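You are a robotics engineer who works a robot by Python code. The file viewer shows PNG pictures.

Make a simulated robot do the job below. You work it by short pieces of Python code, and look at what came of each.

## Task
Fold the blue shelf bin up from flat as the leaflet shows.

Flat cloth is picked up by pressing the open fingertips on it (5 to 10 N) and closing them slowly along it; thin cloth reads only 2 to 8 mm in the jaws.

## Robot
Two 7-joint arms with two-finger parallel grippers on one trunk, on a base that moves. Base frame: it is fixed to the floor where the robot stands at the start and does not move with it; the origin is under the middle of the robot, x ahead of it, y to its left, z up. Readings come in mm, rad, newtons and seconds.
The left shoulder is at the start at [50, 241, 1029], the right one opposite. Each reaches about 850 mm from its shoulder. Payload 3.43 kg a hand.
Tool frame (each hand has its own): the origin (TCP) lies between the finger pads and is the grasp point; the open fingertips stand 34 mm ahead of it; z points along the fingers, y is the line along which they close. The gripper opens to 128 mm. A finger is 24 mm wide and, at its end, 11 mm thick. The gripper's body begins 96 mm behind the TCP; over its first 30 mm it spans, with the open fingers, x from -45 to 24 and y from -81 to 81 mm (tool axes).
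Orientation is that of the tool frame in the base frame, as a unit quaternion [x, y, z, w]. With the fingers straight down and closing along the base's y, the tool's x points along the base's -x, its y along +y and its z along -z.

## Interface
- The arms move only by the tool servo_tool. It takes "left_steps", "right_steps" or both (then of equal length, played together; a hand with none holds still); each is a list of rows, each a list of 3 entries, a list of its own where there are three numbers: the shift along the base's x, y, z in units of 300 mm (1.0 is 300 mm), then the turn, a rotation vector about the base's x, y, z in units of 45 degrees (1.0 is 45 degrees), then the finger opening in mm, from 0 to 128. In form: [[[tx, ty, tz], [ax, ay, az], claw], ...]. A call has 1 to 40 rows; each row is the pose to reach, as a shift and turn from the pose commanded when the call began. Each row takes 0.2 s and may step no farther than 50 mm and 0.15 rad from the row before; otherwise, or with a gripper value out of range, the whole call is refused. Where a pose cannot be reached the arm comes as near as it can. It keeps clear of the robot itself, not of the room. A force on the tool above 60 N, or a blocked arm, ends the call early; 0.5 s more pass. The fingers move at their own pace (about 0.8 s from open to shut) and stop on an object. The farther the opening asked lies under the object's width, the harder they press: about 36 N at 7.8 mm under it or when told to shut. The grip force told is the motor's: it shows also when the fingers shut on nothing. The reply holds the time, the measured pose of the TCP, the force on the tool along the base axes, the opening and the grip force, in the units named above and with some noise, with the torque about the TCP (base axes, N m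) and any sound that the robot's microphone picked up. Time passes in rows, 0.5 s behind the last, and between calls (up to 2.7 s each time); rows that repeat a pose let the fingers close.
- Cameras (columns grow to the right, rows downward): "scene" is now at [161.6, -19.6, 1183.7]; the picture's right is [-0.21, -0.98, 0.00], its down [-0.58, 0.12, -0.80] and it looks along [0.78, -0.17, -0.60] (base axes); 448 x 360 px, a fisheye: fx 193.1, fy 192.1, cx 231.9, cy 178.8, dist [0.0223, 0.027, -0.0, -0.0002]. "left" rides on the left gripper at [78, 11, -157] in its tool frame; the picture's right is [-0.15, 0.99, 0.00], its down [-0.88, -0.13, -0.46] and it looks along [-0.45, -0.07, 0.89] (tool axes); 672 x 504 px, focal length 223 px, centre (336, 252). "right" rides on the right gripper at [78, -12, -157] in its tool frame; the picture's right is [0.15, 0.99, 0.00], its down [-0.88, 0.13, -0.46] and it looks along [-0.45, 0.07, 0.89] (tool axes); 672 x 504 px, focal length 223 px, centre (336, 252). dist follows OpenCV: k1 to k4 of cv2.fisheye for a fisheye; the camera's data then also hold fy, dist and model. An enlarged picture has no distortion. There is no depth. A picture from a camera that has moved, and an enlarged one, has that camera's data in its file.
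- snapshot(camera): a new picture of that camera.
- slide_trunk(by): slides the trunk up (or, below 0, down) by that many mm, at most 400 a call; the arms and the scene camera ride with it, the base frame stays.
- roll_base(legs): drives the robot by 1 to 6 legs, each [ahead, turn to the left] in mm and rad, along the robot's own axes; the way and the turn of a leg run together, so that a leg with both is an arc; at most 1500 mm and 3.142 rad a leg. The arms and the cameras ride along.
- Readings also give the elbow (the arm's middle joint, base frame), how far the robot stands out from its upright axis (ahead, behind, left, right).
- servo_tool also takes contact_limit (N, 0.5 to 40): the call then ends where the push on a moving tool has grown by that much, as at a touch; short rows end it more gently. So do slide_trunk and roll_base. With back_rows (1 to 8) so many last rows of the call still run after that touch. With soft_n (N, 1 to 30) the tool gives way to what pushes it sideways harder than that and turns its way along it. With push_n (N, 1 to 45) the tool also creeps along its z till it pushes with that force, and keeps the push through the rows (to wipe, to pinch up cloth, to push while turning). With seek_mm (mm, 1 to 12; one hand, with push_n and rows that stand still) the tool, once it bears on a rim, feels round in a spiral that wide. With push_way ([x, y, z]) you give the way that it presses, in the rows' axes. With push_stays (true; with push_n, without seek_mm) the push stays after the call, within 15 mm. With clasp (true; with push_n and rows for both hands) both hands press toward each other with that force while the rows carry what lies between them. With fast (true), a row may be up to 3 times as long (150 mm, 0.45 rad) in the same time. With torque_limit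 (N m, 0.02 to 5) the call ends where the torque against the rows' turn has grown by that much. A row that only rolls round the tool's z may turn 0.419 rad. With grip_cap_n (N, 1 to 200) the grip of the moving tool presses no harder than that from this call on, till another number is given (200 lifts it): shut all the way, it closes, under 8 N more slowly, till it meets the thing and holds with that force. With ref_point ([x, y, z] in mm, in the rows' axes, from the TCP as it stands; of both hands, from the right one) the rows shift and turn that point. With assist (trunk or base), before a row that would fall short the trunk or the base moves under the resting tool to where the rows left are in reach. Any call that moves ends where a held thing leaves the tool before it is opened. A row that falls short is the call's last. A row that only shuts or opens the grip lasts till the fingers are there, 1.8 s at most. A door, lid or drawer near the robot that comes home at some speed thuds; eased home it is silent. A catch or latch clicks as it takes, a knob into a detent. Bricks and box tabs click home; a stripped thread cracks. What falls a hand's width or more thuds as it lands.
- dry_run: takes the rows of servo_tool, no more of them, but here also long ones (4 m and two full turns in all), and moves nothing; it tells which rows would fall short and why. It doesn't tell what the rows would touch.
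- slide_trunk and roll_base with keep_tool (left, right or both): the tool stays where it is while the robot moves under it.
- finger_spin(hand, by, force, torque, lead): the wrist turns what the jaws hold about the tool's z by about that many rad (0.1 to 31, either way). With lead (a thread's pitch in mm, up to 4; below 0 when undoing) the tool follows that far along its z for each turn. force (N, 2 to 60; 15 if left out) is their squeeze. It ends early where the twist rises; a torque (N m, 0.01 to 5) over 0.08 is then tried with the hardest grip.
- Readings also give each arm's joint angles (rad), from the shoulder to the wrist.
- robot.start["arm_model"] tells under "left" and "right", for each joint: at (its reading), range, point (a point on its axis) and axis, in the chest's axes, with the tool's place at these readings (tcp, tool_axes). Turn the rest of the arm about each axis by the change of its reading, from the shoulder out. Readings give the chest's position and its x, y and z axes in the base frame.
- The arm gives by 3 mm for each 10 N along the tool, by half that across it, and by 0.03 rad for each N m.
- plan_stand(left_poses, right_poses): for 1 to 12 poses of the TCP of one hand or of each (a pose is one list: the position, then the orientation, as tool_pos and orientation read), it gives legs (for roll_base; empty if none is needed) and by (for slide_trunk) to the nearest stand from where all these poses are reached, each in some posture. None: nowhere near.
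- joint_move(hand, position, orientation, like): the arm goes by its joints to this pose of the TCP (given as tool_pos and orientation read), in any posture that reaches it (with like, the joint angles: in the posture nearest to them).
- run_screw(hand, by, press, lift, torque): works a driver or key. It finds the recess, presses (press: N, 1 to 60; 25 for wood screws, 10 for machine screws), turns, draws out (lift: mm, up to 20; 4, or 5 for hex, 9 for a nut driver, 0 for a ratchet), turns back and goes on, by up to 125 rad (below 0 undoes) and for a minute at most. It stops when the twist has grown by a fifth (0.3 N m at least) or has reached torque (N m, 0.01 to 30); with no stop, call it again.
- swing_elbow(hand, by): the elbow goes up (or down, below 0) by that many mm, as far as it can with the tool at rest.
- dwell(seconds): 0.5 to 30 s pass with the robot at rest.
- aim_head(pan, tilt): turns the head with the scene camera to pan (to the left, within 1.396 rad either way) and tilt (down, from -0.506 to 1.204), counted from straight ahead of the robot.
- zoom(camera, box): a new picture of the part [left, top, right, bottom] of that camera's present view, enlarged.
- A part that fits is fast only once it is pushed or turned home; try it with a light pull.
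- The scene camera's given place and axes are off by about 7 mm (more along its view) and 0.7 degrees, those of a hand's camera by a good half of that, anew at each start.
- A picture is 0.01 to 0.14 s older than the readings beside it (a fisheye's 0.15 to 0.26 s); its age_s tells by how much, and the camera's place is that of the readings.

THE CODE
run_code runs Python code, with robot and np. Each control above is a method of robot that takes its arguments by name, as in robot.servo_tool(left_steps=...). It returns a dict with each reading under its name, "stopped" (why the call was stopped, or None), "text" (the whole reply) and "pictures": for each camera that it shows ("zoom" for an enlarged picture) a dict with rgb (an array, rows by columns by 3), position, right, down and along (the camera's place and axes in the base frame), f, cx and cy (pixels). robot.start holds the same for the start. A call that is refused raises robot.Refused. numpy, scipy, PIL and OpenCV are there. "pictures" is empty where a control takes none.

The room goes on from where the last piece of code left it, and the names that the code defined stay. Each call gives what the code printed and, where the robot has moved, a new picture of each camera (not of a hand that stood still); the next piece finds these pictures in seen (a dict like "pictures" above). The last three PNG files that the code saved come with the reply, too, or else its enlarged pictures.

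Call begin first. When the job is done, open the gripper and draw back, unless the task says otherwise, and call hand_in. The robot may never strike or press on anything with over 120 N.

Request:
begin()

```text
The code runs in /workdir/runs/start0.
time_s: 0.0
left_tool_pos: [461.0, 150.7, 1079.2]
left_orientation: [-0.001, 1.0, 0.0, 0.001]
left_force: [-0.5, 1.4, -0.9]
left_ft_torque: [-0.03, -0.05, -0.01]
left_opening: 128.2
left_grip_force: 0.0
left_joint angles: [2.115, 0.463, -1.468, 1.311, -1.155, 2.011, -2.173]
left_elbow: [293.1, 362.5, 1179.2]
right_tool_pos: [386.0, -211.0, 1046.5]
right_orientation: [0.0, 1.0, 0.001, 0.001]
right_force: [-0.4, 0.6, 0.2]
right_ft_torque: [-0.01, 0.0, 0.0]
right_opening: 127.9
right_grip_force: 0.1
right_joint angles: [2.079, 0.777, -1.388, 1.747, -1.077, 2.011, -2.023]
right_elbow: [250.8, -446.0, 1149.3]
trunk travel left (down, up): [-200.0, 201.0]
robot x, y, heading: [2.3, 0.6, -0.004]
stands out: [508.0, 280.0, 427.0, 511.0]
chest position: [-1.0, -0.3, 1029.2]
chest axes: [[1.0, 0.0, 0.0], [0.0, 1.0, 0.0], [0.0, 0.0, 1.0]]
head pan, tilt: [-0.209, 0.641]
at 0 s; pictures: scene, right, left
```

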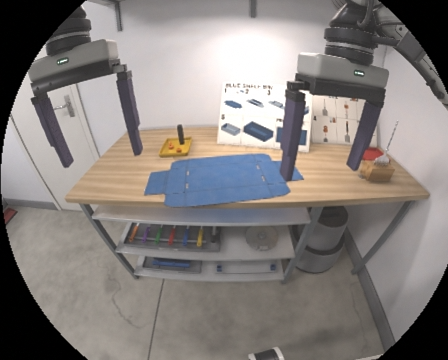

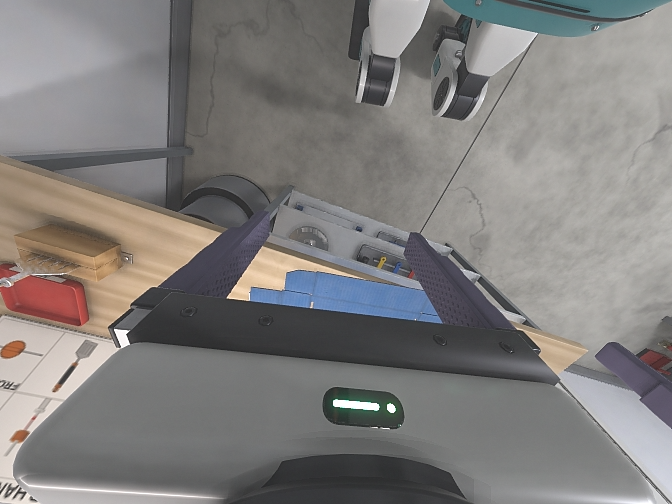

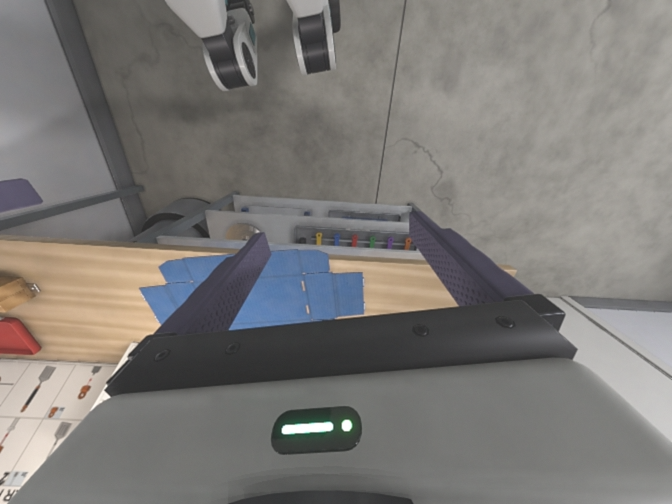

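```python
import json
print({k:v for k,v in robot.start.items() if k not in('pictures','text')})
r=robot.zoom(camera='scene',box=[210,75,300,150])
r=robot.zoom(camera='scene',box=[135,120,315,230])
```

```text
{'stopped': None, 'time_s': 0.0, 'left_tool_pos': [461.0, 150.7, 1079.2], 'left_orientation': [-0.001, 1.0, 0.0, 0.001], 'left_force': [-0.5, 1.4, -0.9], 'left_ft_torque': [-0.03, -0.05, -0.01], 'left_opening': 128.2, 'left_grip_force': 0.0, 'left_joint angles': [2.115, 0.463, -1.468, 1.311, -1.155, 2.011, -2.173], 'left_elbow': [293.1, 362.5, 1179.2], 'right_tool_pos': [386.0, -211.0, 1046.5], 'right_orientation': [0.0, 1.0, 0.001, 0.001], 'right_force': [-0.4, 0.6, 0.2], 'right_ft_torque': [-0.01, 0.0, 0.0], 'right_opening': 127.9, 'right_grip_force': 0.1, 'right_joint angles': [2.079, 0.777, -1.388, 1.747, -1.077, 2.011, -2.023], 'right_elbow': [250.8, -446.0, 1149.3], 'trunk travel left (down, up)': [-200.0, 201.0], 'robot x, y, heading': [2.3, 0.6, -0.004], 'stands out': [508.0, 280.0, 427.0, 511.0], 'chest position': [-1.0, -0.3, 1029.2], 'chest axes': [[1.0, 0.0, 0.0], [0.0, 1.0, 0.0], [0.0, 0.0, 1.0]], 'head pan, tilt': [-0.209, 0.641], 'arm_model': {'left': {'at': [2.11534, 0.46199, -1.468, 1.31127, -1.15558, 2.00992, -2.17259], 'range': [[-1.15192, 2.96706], [-0.40143, 2.56563], [-2.56563, 2.56563], [0.03491, 2.51327], [-2.86234, 2.86234], [-2.00713, 2.00713], [-3.00197, 3.00197]], 'point': [[50.0, 176.8, 0.0], [50.0, 241.2, 0.0], [121.2, 282.6, 43.1], [293.9, 361.5, 150.1], [356.1, 303.0, 198.3], [460.5, 150.8, 285.2], [460.6, 150.8, 230.2]], 'axis': [[0.0, -1.0, 0.0], [-0.518, 0.0, 0.8554], [-0.7657, -0.4457, -0.4637], [0.5544, -0.0918, -0.8272], [-0.5116, 0.7463, -0.4257], [0.8243, 0.5662, 0.0019], [-0.0019, -0.0006, 1.0]], 'slides': [False, False, False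, False, False, False, False], 'tcp': [461.0, 150.9, 49.2], 'tool_axes': [[-1.0, 0.0, -0.0019], [0.0, 1.0, 0.0006], [0.0019, 0.0006, -1.0]]}, 'right': {'at': [2.07869, 0.7765, -1.38754, 1.74795, -1.07687, 2.00992, -2.02284], 'range': [[-1.15192, 2.96706], [-0.40143, 2.56563], [-2.56563, 2.56563], [0.03491, 2.51327], [-2.86234, 2.86234], [-2.00713, 2.00713], [-3.00197, 3.00197]], 'point': [[50.0, -176.7, 0.0], [50.0, -241.1, 0.0], [108.0, -306.3, 32.3], [253.5, -444.4, 117.4], [305.6, -377.5, 166.8], [386.3, -211.5, 253.6], [386.3, -211.5, 198.6]], 'axis': [[0.0, -1.0, 0.0], [0.4863, 0.0, -0.8738], [0.6234, -0.7008, 0.3469], [-0.5897, -0.13, 0.7971], [0.3956, 0.8139, 0.4254], [-0.8995, 0.4369, 0.0005], [-0.0003, 0.0005, -1.0]], 'slides': [False, False, False, False, False, False, False], 'tcp': [386.2, -211.4, 17.6], 'tool_axes': [[-1.0, 0.0002, 0.0003], [0.0002, 1.0, 0.0004], [-0.0003, 0.0005, -1.0]]}}}
at 0 s; pictures: 002_zoom.png, 003_zoom.png
```

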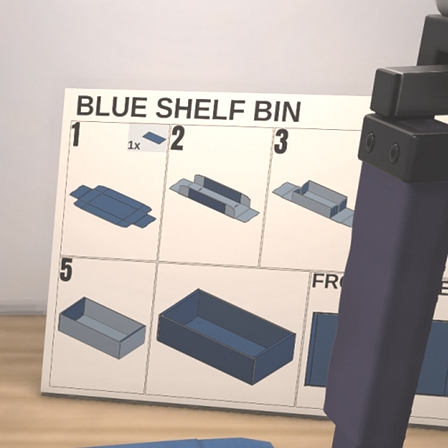

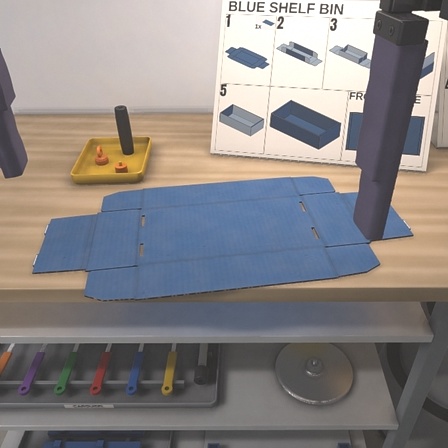

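```python
import numpy as np, cv2
from PIL import Image
from scipy.spatial.transform import Rotation as Rot
P0=robot.start['pictures']
for k,v in P0.items(): print(k,{a:b for a,b in v.items() if a!='rgb'})
def lin(d,n,claw=128,rot=(0,0,0)):
    return [[list(np.array(d)/300*(i+1)/n),list(np.array(rot)/(np.pi/4)*(i+1)/n),claw] for i in range(n)]
r=robot.servo_tool(left_steps=lin([-60,120,0],6),right_steps=lin([-40,-150,30],6))
print(r['text'])
```

```text
scene {'position': array([ 161.6,  -19.6, 1183.7]), 'right': array([-0.2087, -0.978 ,  0.    ]), 'down': array([-0.5848,  0.1248, -0.8015]), 'along': array([ 0.7839, -0.1673, -0.598 ]), 'f': 193.1, 'cx': 231.9, 'cy': 178.8, 'fy': 192.1, 'dist': array([ 0.0223,  0.027 , -0.    , -0.0002]), 'model': 'fisheye', 'age_s': 0.193}
right {'position': array([ 310.1, -223. , 1202.6]), 'right': array([-0.1449,  0.9895, -0.    ]), 'down': array([0.8804, 0.1289, 0.4564]), 'along': array([ 0.4516,  0.0661, -0.8897]), 'f': 222.8, 'cx': 336.0, 'cy': 252.0, 'age_s': 0.044}
left {'position': array([ 384.7,  161.3, 1234.3]), 'right': array([1.470e-01, 9.891e-01, 1.000e-04]), 'down': array([ 0.8792, -0.1307,  0.4582]), 'along': array([ 0.4533, -0.0673, -0.8888]), 'f': 222.8, 'cx': 336.0, 'cy': 252.0, 'age_s': 0.028}
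time_s: 1.7
left_tool_pos: [400.5, 270.5, 1077.3]
left_orientation: [-0.001, 1.0, -0.001, 0.002]
left_force: [0.2, 0.0, 0.5]
left_ft_torque: [0.01, 0.03, -0.02]
left_opening: 128.2
left_grip_force: 0.2
left_joint angles: [2.468, 0.833, -1.874, 1.607, -0.96, 1.92, -2.349]
left_elbow: [192.5, 457.0, 1199.4]
right_tool_pos: [345.7, -361.7, 1075.7]
right_orientation: [0.0, 1.0, 0.002, -0.002]
right_force: [0.5, 0.2, -0.3]
right_ft_torque: [-0.02, 0.05, 0.0]
right_opening: 127.9
right_grip_force: 0.1
right_joint angles: [2.751, 1.082, -2.115, 1.728, -0.972, 2.012, -2.508]
right_elbow: [124.1, -506.6, 1171.5]
left joints allow a turn about the tool's z of: [0.698, -5.585]
right joints allow a turn about the tool's z of: [5.585, -0.349]
trunk travel left (down, up): [-200.0, 201.0]
robot x, y, heading: [2.3, 0.6, -0.004]
stands out: [449.0, 280.0, 527.0, 576.0]
chest position: [-0.8, -0.3, 1029.0]
chest axes: [[1.0, 0.0, -0.0003], [0.0, 1.0, 0.0001], [0.0003, -0.0001, 1.0]]
head pan, tilt: [-0.209, 0.641]
at 2 s; pictures: scene, right, left
```

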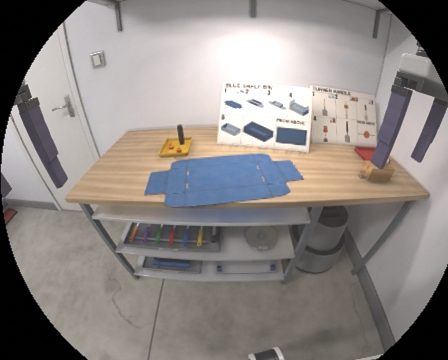

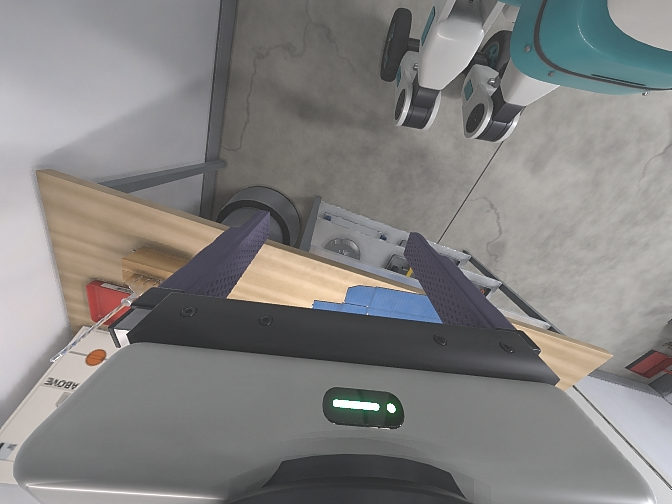

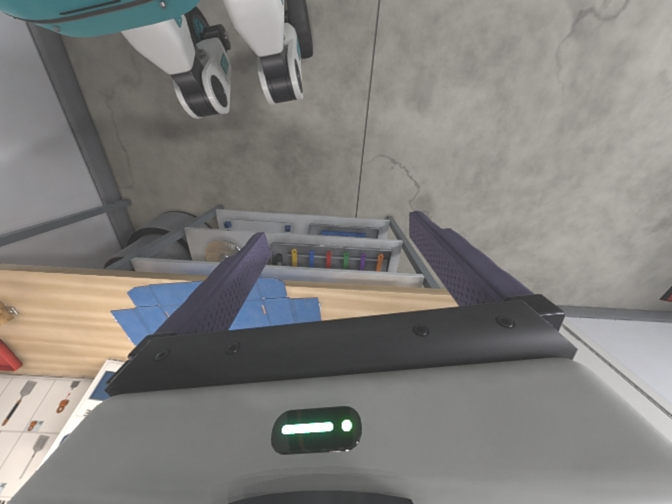

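```python
S1=dict(seen)
def zz(cam,box,name=None,s=2):
    r=robot.zoom(camera=cam,box=box)
    p=r['pictures']['zoom']
    if name:
        im=Image.fromarray(p['rgb']); im=im.resize((im.width*s,im.height*s),Image.LANCZOS); im.save(name)
    return p
p=zz('scene',[212,78,318,158],'a.png')
p=zz('scene',[218,85,268,125],'b.png')
p=zz('scene',[264,85,314,125],'c.png')
```

```text
at 2 s; pictures: a.png, b.png, c.png
```

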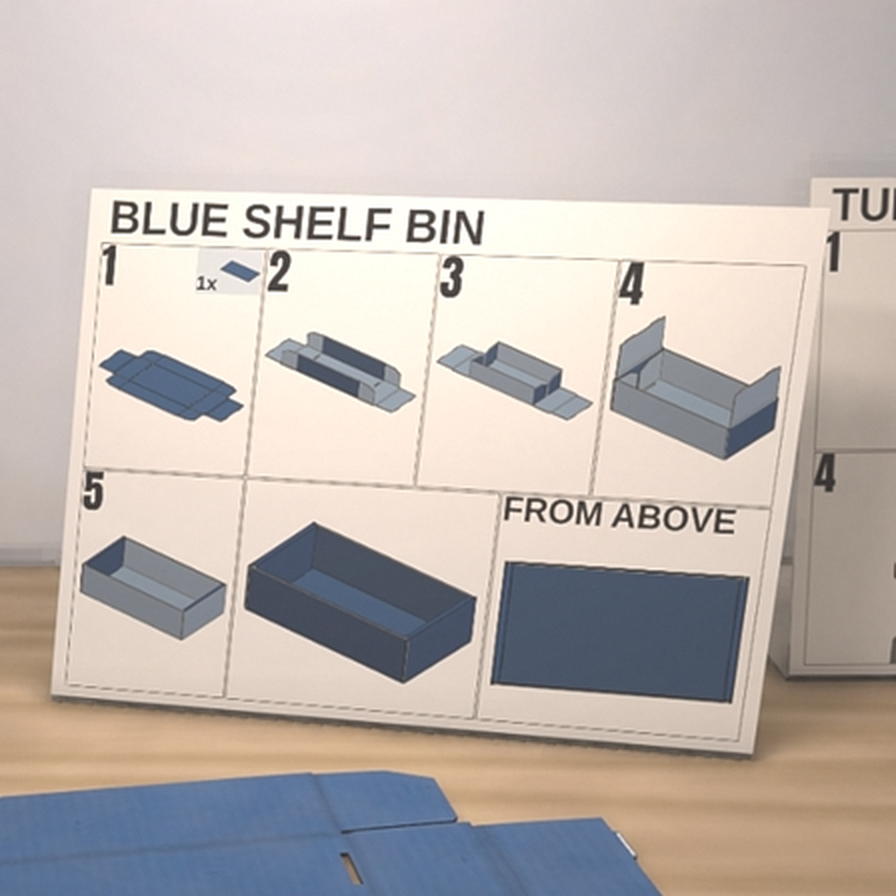

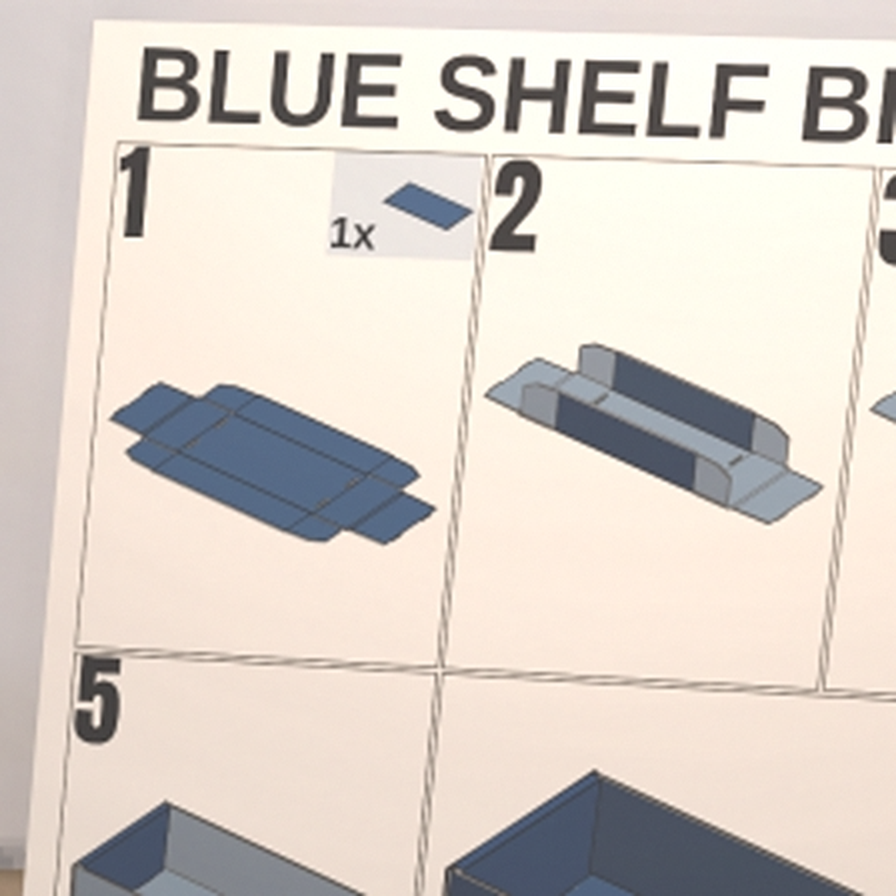

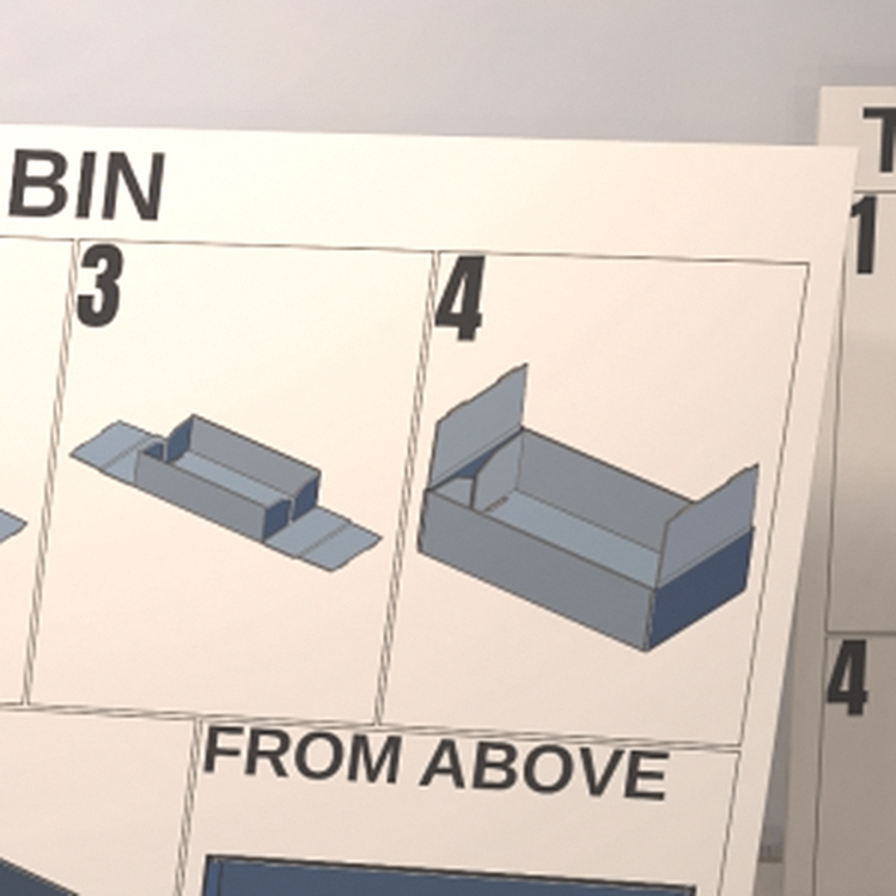

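```python
pa=zz('scene',[138,135,228,215],'a.png')
pb=zz('scene',[222,135,312,215],'b.png')
print({a:b for a,b in pa.items() if a!='rgb'},pa['rgb'].shape)
print({a:b for a,b in pb.items() if a!='rgb'})
pc=zz('left',[100,240,340,380],'c.png',1)
print({a:b for a,b in pc.items() if a!='rgb'},pc['rgb'].shape)
```

```text
{'position': array([ 161.9,  -19.6, 1183.4]), 'right': array([-0.2087, -0.978 ,  0.    ]), 'down': array([-0.585 ,  0.1248, -0.8013]), 'along': array([ 0.7837, -0.1673, -0.5982]), 'f': 872.6, 'cx': 465.4, 'cy': 243.4, 'age_s': 0.185} (448, 448, 3)
{'position': array([ 161.9,  -19.6, 1183.4]), 'right': array([-0.2087, -0.978 ,  0.    ]), 'down': array([-0.585 ,  0.1248, -0.8013]), 'along': array([ 0.7837, -0.1673, -0.5982]), 'f': 900.2, 'cx': 46.9, 'cy': 243.4, 'age_s': 0.185}
{'position': array([ 324.1,  282.5, 1232.8]), 'right': array([ 0.146 ,  0.9892, -0.0012]), 'down': array([ 0.8792, -0.1292,  0.4585]), 'along': array([ 0.4534, -0.068 , -0.8887]), 'f': 623.8, 'cx': 660.8, 'cy': 89.6, 'age_s': 0.02} (504, 672, 3)
at 2 s; pictures: a.png, b.png, c.png
```

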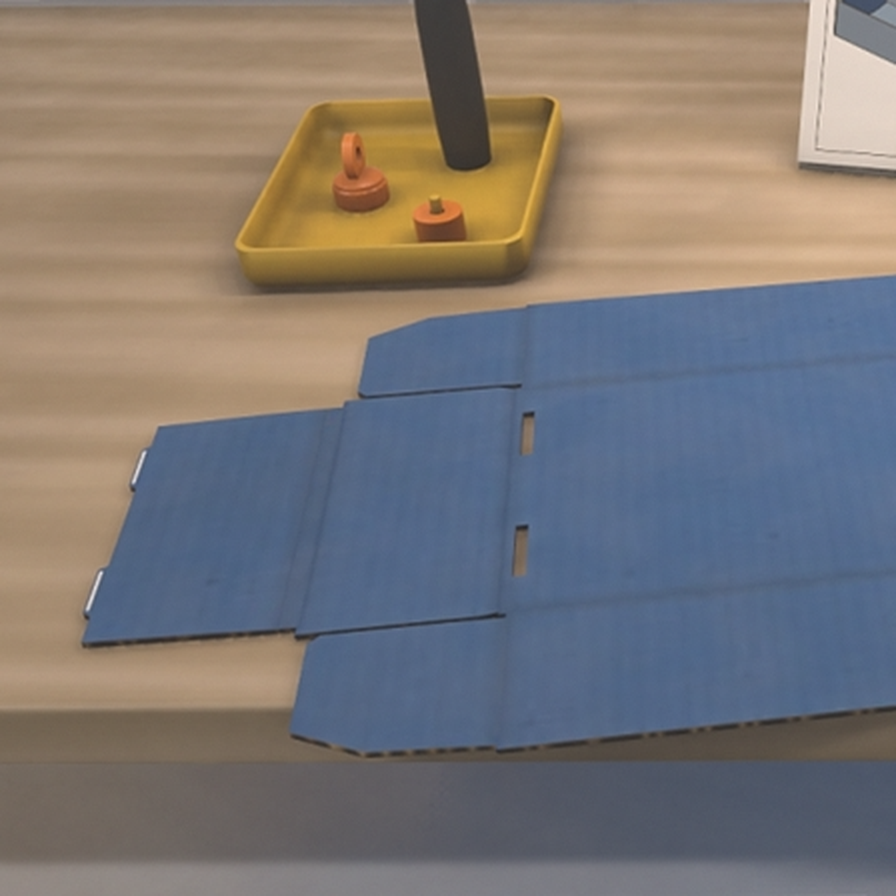

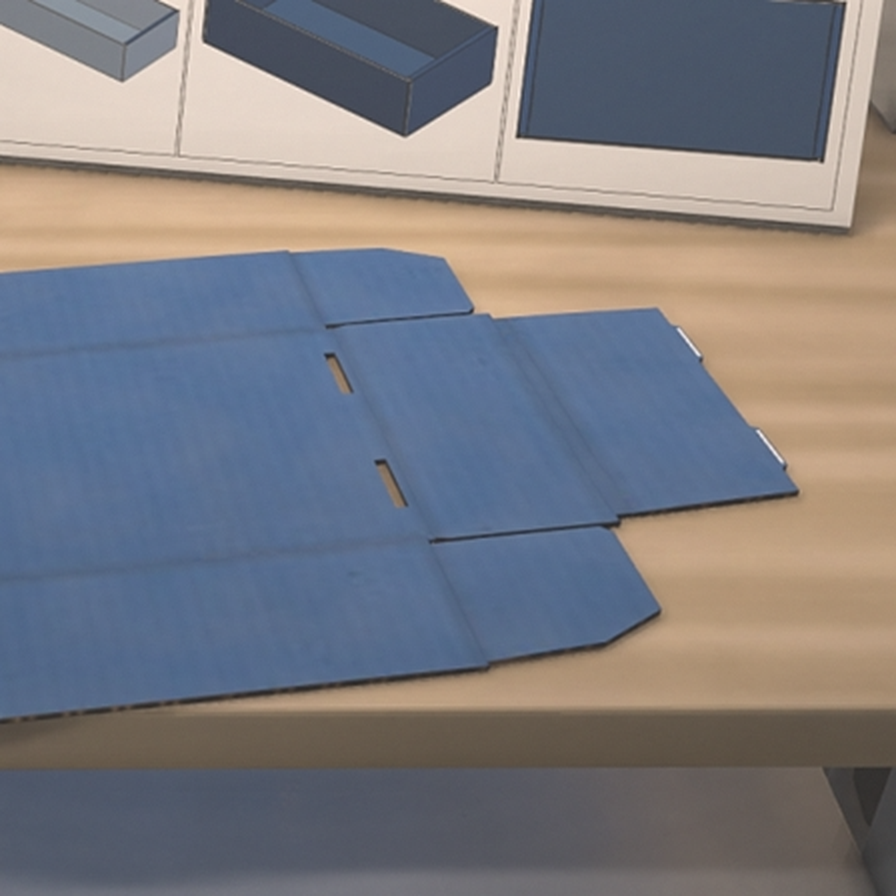

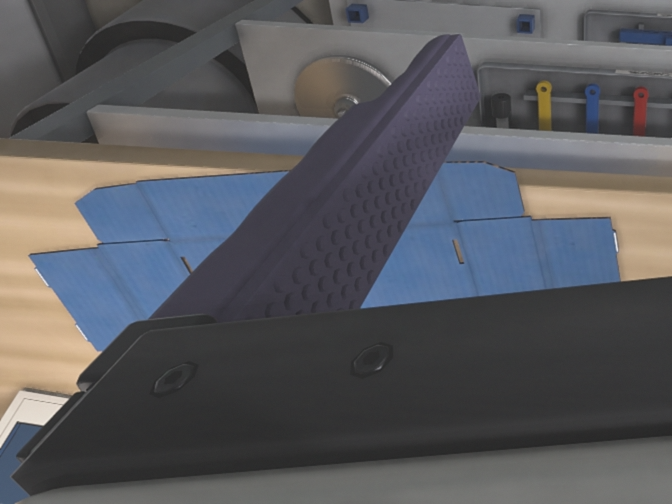

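```python
def ray(p,u,v):
    if p.get('model')=='fisheye':
        K=np.array([[p['f'],0,p['cx']],[0,p['fy'],p['cy']],[0,0,1]])
        x,y=cv2.fisheye.undistortPoints(np.array([[[u,v]]],float),K,np.array(p['dist']))[0,0]
    else:
        x=(u-p['cx'])/p['f'];y=(v-p['cy'])/p['f']
    d=np.array(p['along'])+x*np.array(p['right'])+y*np.array(p['down'])
    return np.array(p['position'],float),d/np.linalg.norm(d)
def tri(*rays):
    A=np.zeros((3,3));b=np.zeros(3)
    for o,d in rays:
        M=np.eye(3)-np.outer(d,d);A+=M;b+=M@o
    X=np.linalg.solve(A,b)
    return X,[round(float(np.linalg.norm(np.cross(X-o,d))),1) for o,d in rays]
def onz(p,u,v,z):
    o,d=ray(p,u,v);return o+d*(z-o[2])/d[2]
def proj(p,X):
    X=np.array(X,float)-p['position']
    c=np.array([X@p['right'],X@p['down'],X@p['along']])
    if p.get('model')=='fisheye':
        K=np.array([[p['f'],0,p['cx']],[0,p['fy'],p['cy']],[0,0,1]])
        return cv2.fisheye.projectPoints(c.reshape(1,1,3),np.zeros(3),np.zeros(3),K,np.array(p['dist']))[0][0,0]
    return np.array([p['cx']+p['f']*c[0]/c[2],p['cy']+p['f']*c[1]/c[2]])
np.set_printoptions(precision=1,suppress=True,linewidth=150)
print(tri(ray(pa,42,322.5),ray(pc,611,217)))
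print(tri(ray(pb,399,246),ray(pc,29,254)))
print(tri(ray(pb,330,305),ray(pc,76,204)))
print(tri(ray(pa,260,275),ray(pc,459,251)))
```

```text
(array([690.4, 181. , 760.2]), [2.6, 2.6])
(array([ 662.7, -412.4,  752. ]), [1.7, 1.7])
(array([ 610.3, -328. ,  751.5]), [0.0, 0.0])
(array([710.9,  25.3, 760.9]), [1.5, 1.5])
at 2 s; pictures: none, as the robot has not moved
```

```python
Z=756
pts={'Lflap_near':(pa,84,645),'Lflap_far':(pa,159,427),'Lend_near':(pa,296,634),'Lend_far':(pa,345,402),
'Lbase_near':(pa,504,613),'Lbase_far':(pa,520,388),'Lwall_near':(pa,497,749),'Lwall_far':(pa,527,305),
'Lear_near_tip':(pa,291,735),'Lear_near_ch':(pa,362,752),'Lear_near_in':(pa,305,640),'Lear_far_tip':(pa,370,338),'Lear_far_in':(pa,360,395),
'Lslot1':(pa,528,432),'Lslot2':(pa,520,550),
'Rflap_near':(pb,798,491),'Rflap_far':(pb,657,308),'Rend_near':(pb,619,522),'Rend_far':(pb,490,314),
'Rbase_near':(pb,430,541),'Rbase_far':(pb,327,326),'Rwall_near':(pb,489,665),'Rwall_far':(pb,288,251),
'Rear_near_tip':(pb,660,609),'Rear_far_tip':(pb,444,258),'Rslot1':(pb,338,373),'Rslot2':(pb,391,483),
'edgeL':(pa,10,709),'edgeR':(pb,890,709),'leafL':(pa,800,168),'leafR':(pb,850,232),'trayNL':(pa,250,286),'trayNR':(pa,520,280)}
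W={k:onz(p,u/2,v/2,Z) for k,(p,u,v) in pts.items()}
for k,v in W.items():print(k,v)
c=(W['Lbase_near']+W['Lbase_far']+W['Rbase_near']+W['Rbase_far'])/4
e=(W['Lbase_near']+W['Lbase_far']-W['Rbase_near']-W['Rbase_far']);e/=np.linalg.norm(e)
f=np.cross(e,[0,0,1]);print(c,e*100,f*100)
for k,v in W.items():print(k,np.array([(v-c)@f,(v-c)@e]))
sc=seen['scene']
for uv in [(66,199),(430,196),(127,130),(400,160)]: print(uv,onz(sc,*uv,Z))
```

```text
Lflap_near [691.9 183.4 756. ]
Lflap_far [832.9 175.8 756. ]
Lend_near [682.1 108.1 756. ]
Lend_far [836.1  98.8 756. ]
Lbase_near [678.1  33.1 756. ]
Lbase_far [831.4  23.6 756. ]
Lwall_near [606.6  36.6 756. ]
Lwall_far [903.3  18.6 756. ]
Lear_near_tip [628.2 105.8 756. ]
Lear_near_ch [614.7  81.6 756. ]
Lear_near_in [677.9 104.6 756. ]
Lear_far_tip [888.4  90.4 756. ]
Lear_far_in [840.4  92.6 756. ]
Lslot1 [796.   21.1 756. ]
Lslot2 [715.   26.3 756. ]
Rflap_near [ 661. -411.  756.]
Rflap_far [ 801.8 -419.8  756. ]
Rend_near [ 657.2 -333.   756. ]
Rend_far [ 812.8 -343.   756. ]
Rbase_near [ 661.3 -257.3  756. ]
Rbase_far [ 818.4 -267.2  756. ]
Rwall_near [ 590.9 -252.8  756. ]
Rwall_far [ 887.9 -270.1  756. ]
Rear_near_tip [ 606.2 -325.1  756. ]
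Rear_far_tip [ 865.8 -341.1  756. ]
Rslot1 [ 780.4 -259.9  756. ]
Rslot2 [ 699.6 -255.3  756. ]
edgeL [662.  202.9 756. ]
edgeR [ 541.5 -377.9  756. ]
leafL [1019.1 -130.1  756. ]
leafR [ 848.5 -544.8  756. ]
trayNL [949.5 149.2 756. ]
trayNR [928.1  21.3 756. ]
[ 747.3 -117.   756. ] [ 5.1 99.9  0. ] [99.9 -5.1  0. ]
Lflap_near [-70.6 297.1]
Lflap_far [ 70.5 296.8]
Lend_near [-76.7 221.5]
Lend_far [ 77.6 220. ]
Lbase_near [-76.8 146.3]
Lbase_far [ 76.8 144.7]
Lwall_near [-148.3  146.2]
Lwall_far [148.9 143.4]
Lear_near_tip [-130.3  216.4]
Lear_near_ch [-142.5  191.5]
Lear_near_in [-80.6 217.8]
Lear_far_tip [130.3 214.3]
Lear_far_in [ 82.3 214.1]
Lslot1 [ 41.6 140.3]
Lslot2 [-39.6 141.5]
Rflap_near [ -71.1 -298.1]
Rflap_far [  70.  -299.6]
Rend_near [ -78.9 -220.4]
Rend_far [  77.  -222.4]
Rbase_near [ -78.7 -144.6]
Rbase_far [  78.7 -146.4]
Rwall_near [-149.3 -143.6]
Rwall_far [ 148.2 -145.8]
Rear_near_tip [-130.3 -215. ]
Rear_far_tip [ 129.8 -217.8]
Rslot1 [  40.4 -141. ]
Rslot2 [ -40.5 -140.6]
edgeL [-101.5  315.1]
edgeR [-192.1 -271.1]
leafL [272.2   0.8]
leafR [ 123.  -422.1]
trayNL [188.3 276.2]
trayNR [173.5 147.3]
(66, 199) [727.6 545.5 756. ]
(430, 196) [  401.9 -1002.    756. ]
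(127, 130) [1409.3  436.5  756. ]
(400, 160) [  697.5 -1130.9   756. ]
at 2 s; pictures: none, as the robot has not moved
```

```python
pr=seen['right'];pl=seen['left']
for uv in [(417,128),(487,140),(395,80)]: print(uv,onz(pr,*uv,80))
for uv in [(205,116),(285,102)]: print(uv,onz(pl,*uv,80))
for uv in [(600,92),(520,60)]: print(uv,onz(pr,*uv,600),onz(pr,*uv,800))
n=np.array([0.979,-0.203,0])
# shelf front edge
print(tri(ray(pl,219,208),ray(pr,318,197)),tri(ray(pl,388,217),ray(sc,135,278)))
p=zz('scene',[365,110,445,190],'a.png')
p=zz('left',[220,190,320,290],'b.png',1)
p=zz('scene',[20,140,80,200],'c.png')
```

```text
(417, 128) [177.3 -13.6  80. ]
(487, 140) [176.6 322.5  80. ]
(395, 80) [  22.  -158.8   80. ]
(205, 116) [ 157.2 -280.9   80. ]
(285, 102) [158.5  82.7  80. ]
(600, 92) [ 84.5 224.8 600. ] [142.5  35.6 800. ]
(520, 60) [ 57.6   9.  600. ] [ 124.2 -112.   800. ]
(array([ 577.1, -426.6,   -3.4]), [3.5, 3.5]) (array([776.8, 524.7, -26.1]), [5.2, 5.2])
at 2 s; pictures: a.png, b.png, c.png
```

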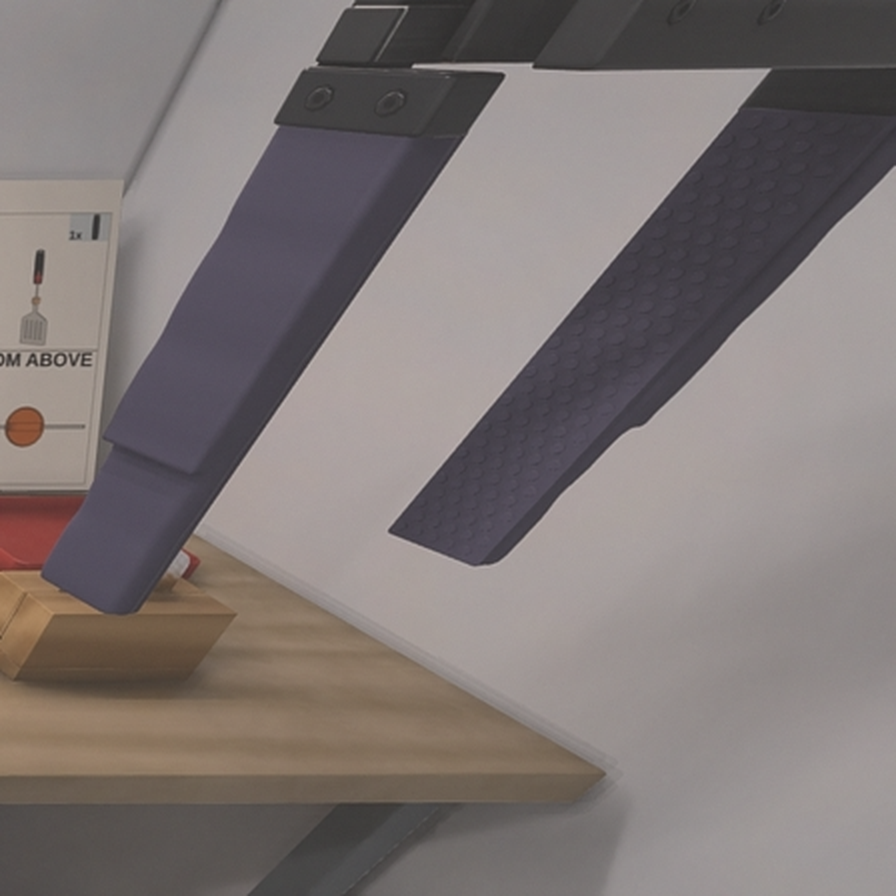

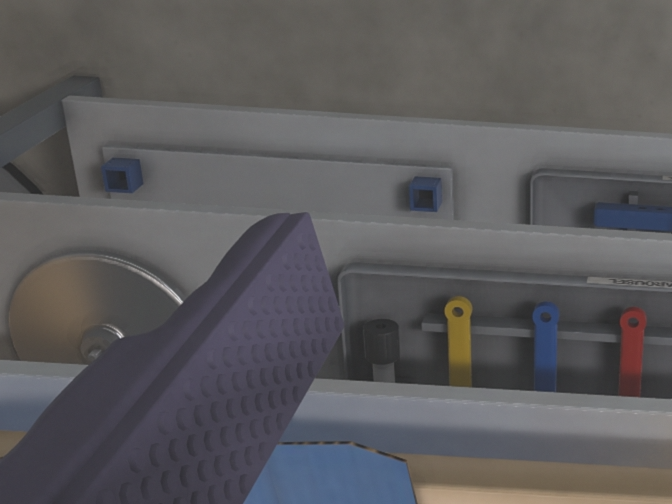

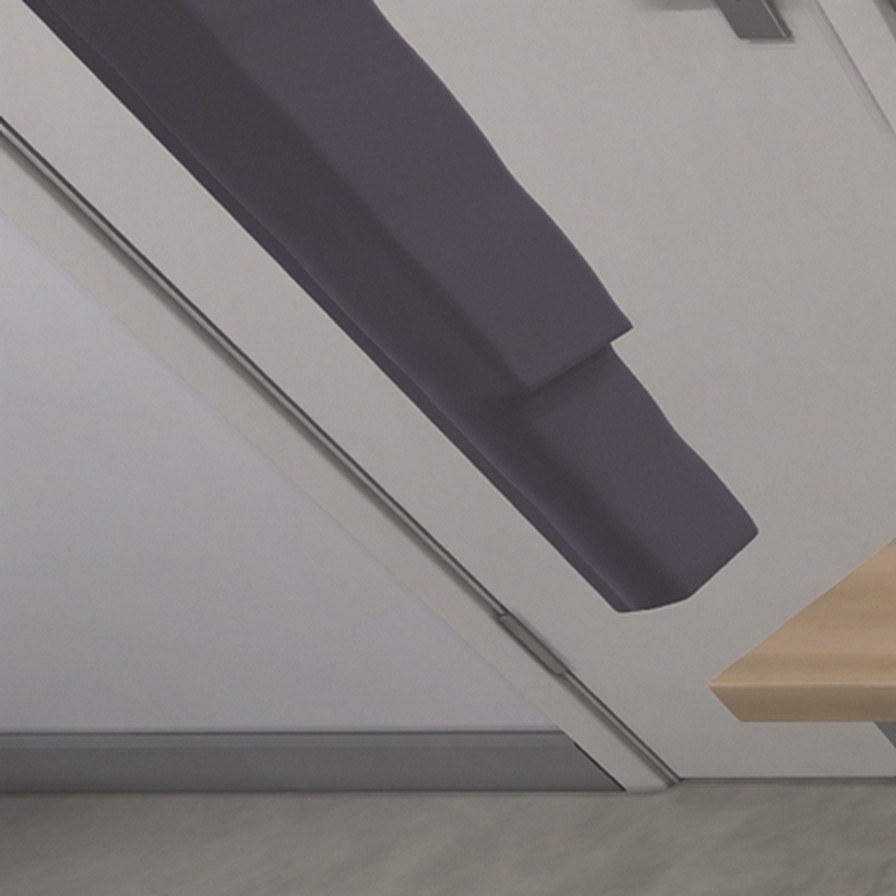

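```python
r=robot.roll_base(legs=[[0,-0.2],[250,0]])
print(r['text'])
r=robot.aim_head(pan=0.0,tilt=0.95)
```

```text
time_s: 4.5
left_tool_pos: [691.0, 135.4, 1077.5]
left_orientation: [0.101, 0.995, 0.0, 0.0]
left_force: [0.3, -0.8, 0.0]
left_ft_torque: [-0.02, -0.04, 0.03]
left_opening: 128.2
left_grip_force: 0.2
left_joint angles: [2.466, 0.831, -1.873, 1.606, -0.962, 1.923, -2.349]
left_elbow: [526.3, 359.1, 1202.7]
right_tool_pos: [510.5, -473.5, 1076.1]
right_orientation: [0.101, 0.995, 0.001, 0.0]
right_force: [0.6, 0.4, 0.1]
right_ft_torque: [-0.04, 0.04, 0.01]
right_opening: 127.9
right_grip_force: 0.1
right_joint angles: [2.747, 1.082, -2.11, 1.728, -0.974, 2.014, -2.506]
right_elbow: [263.0, -569.5, 1171.7]
trunk travel left (down, up): [-200.0, 201.0]
robot x, y, heading: [243.4, -47.9, -0.203]
stands out: [449.0, 280.0, 527.0, 576.0]
chest position: [244.9, -49.7, 1028.3]
chest axes: [[0.9795, -0.2012, -0.0002], [0.2012, 0.9795, 0.0], [0.0002, 0.0, 1.0]]
head pan, tilt: [-0.209, 0.641]
at 6 s; pictures: scene, right, left
```

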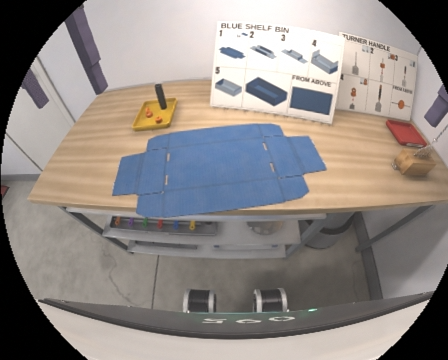

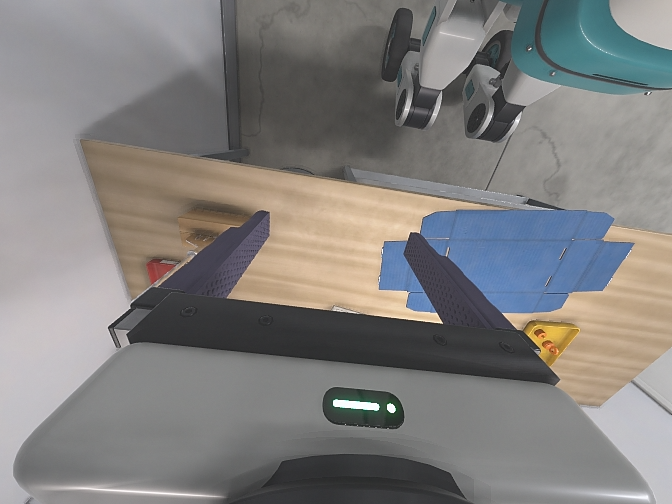

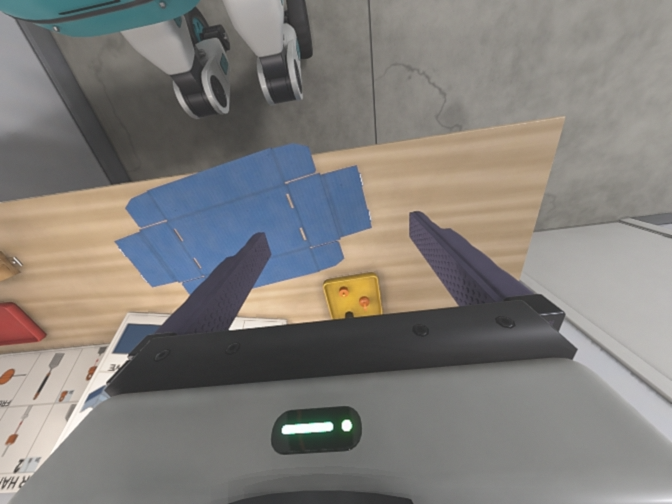

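```python
pl=zz('left',[105,120,385,330],'a.png',2)
pr=zz('right',[370,170,650,380],'b.png',2)
ps=zz('scene',[105,100,335,250],'c.png',3)
```

```text
at 6 s; pictures: a.png, b.png, c.png
```

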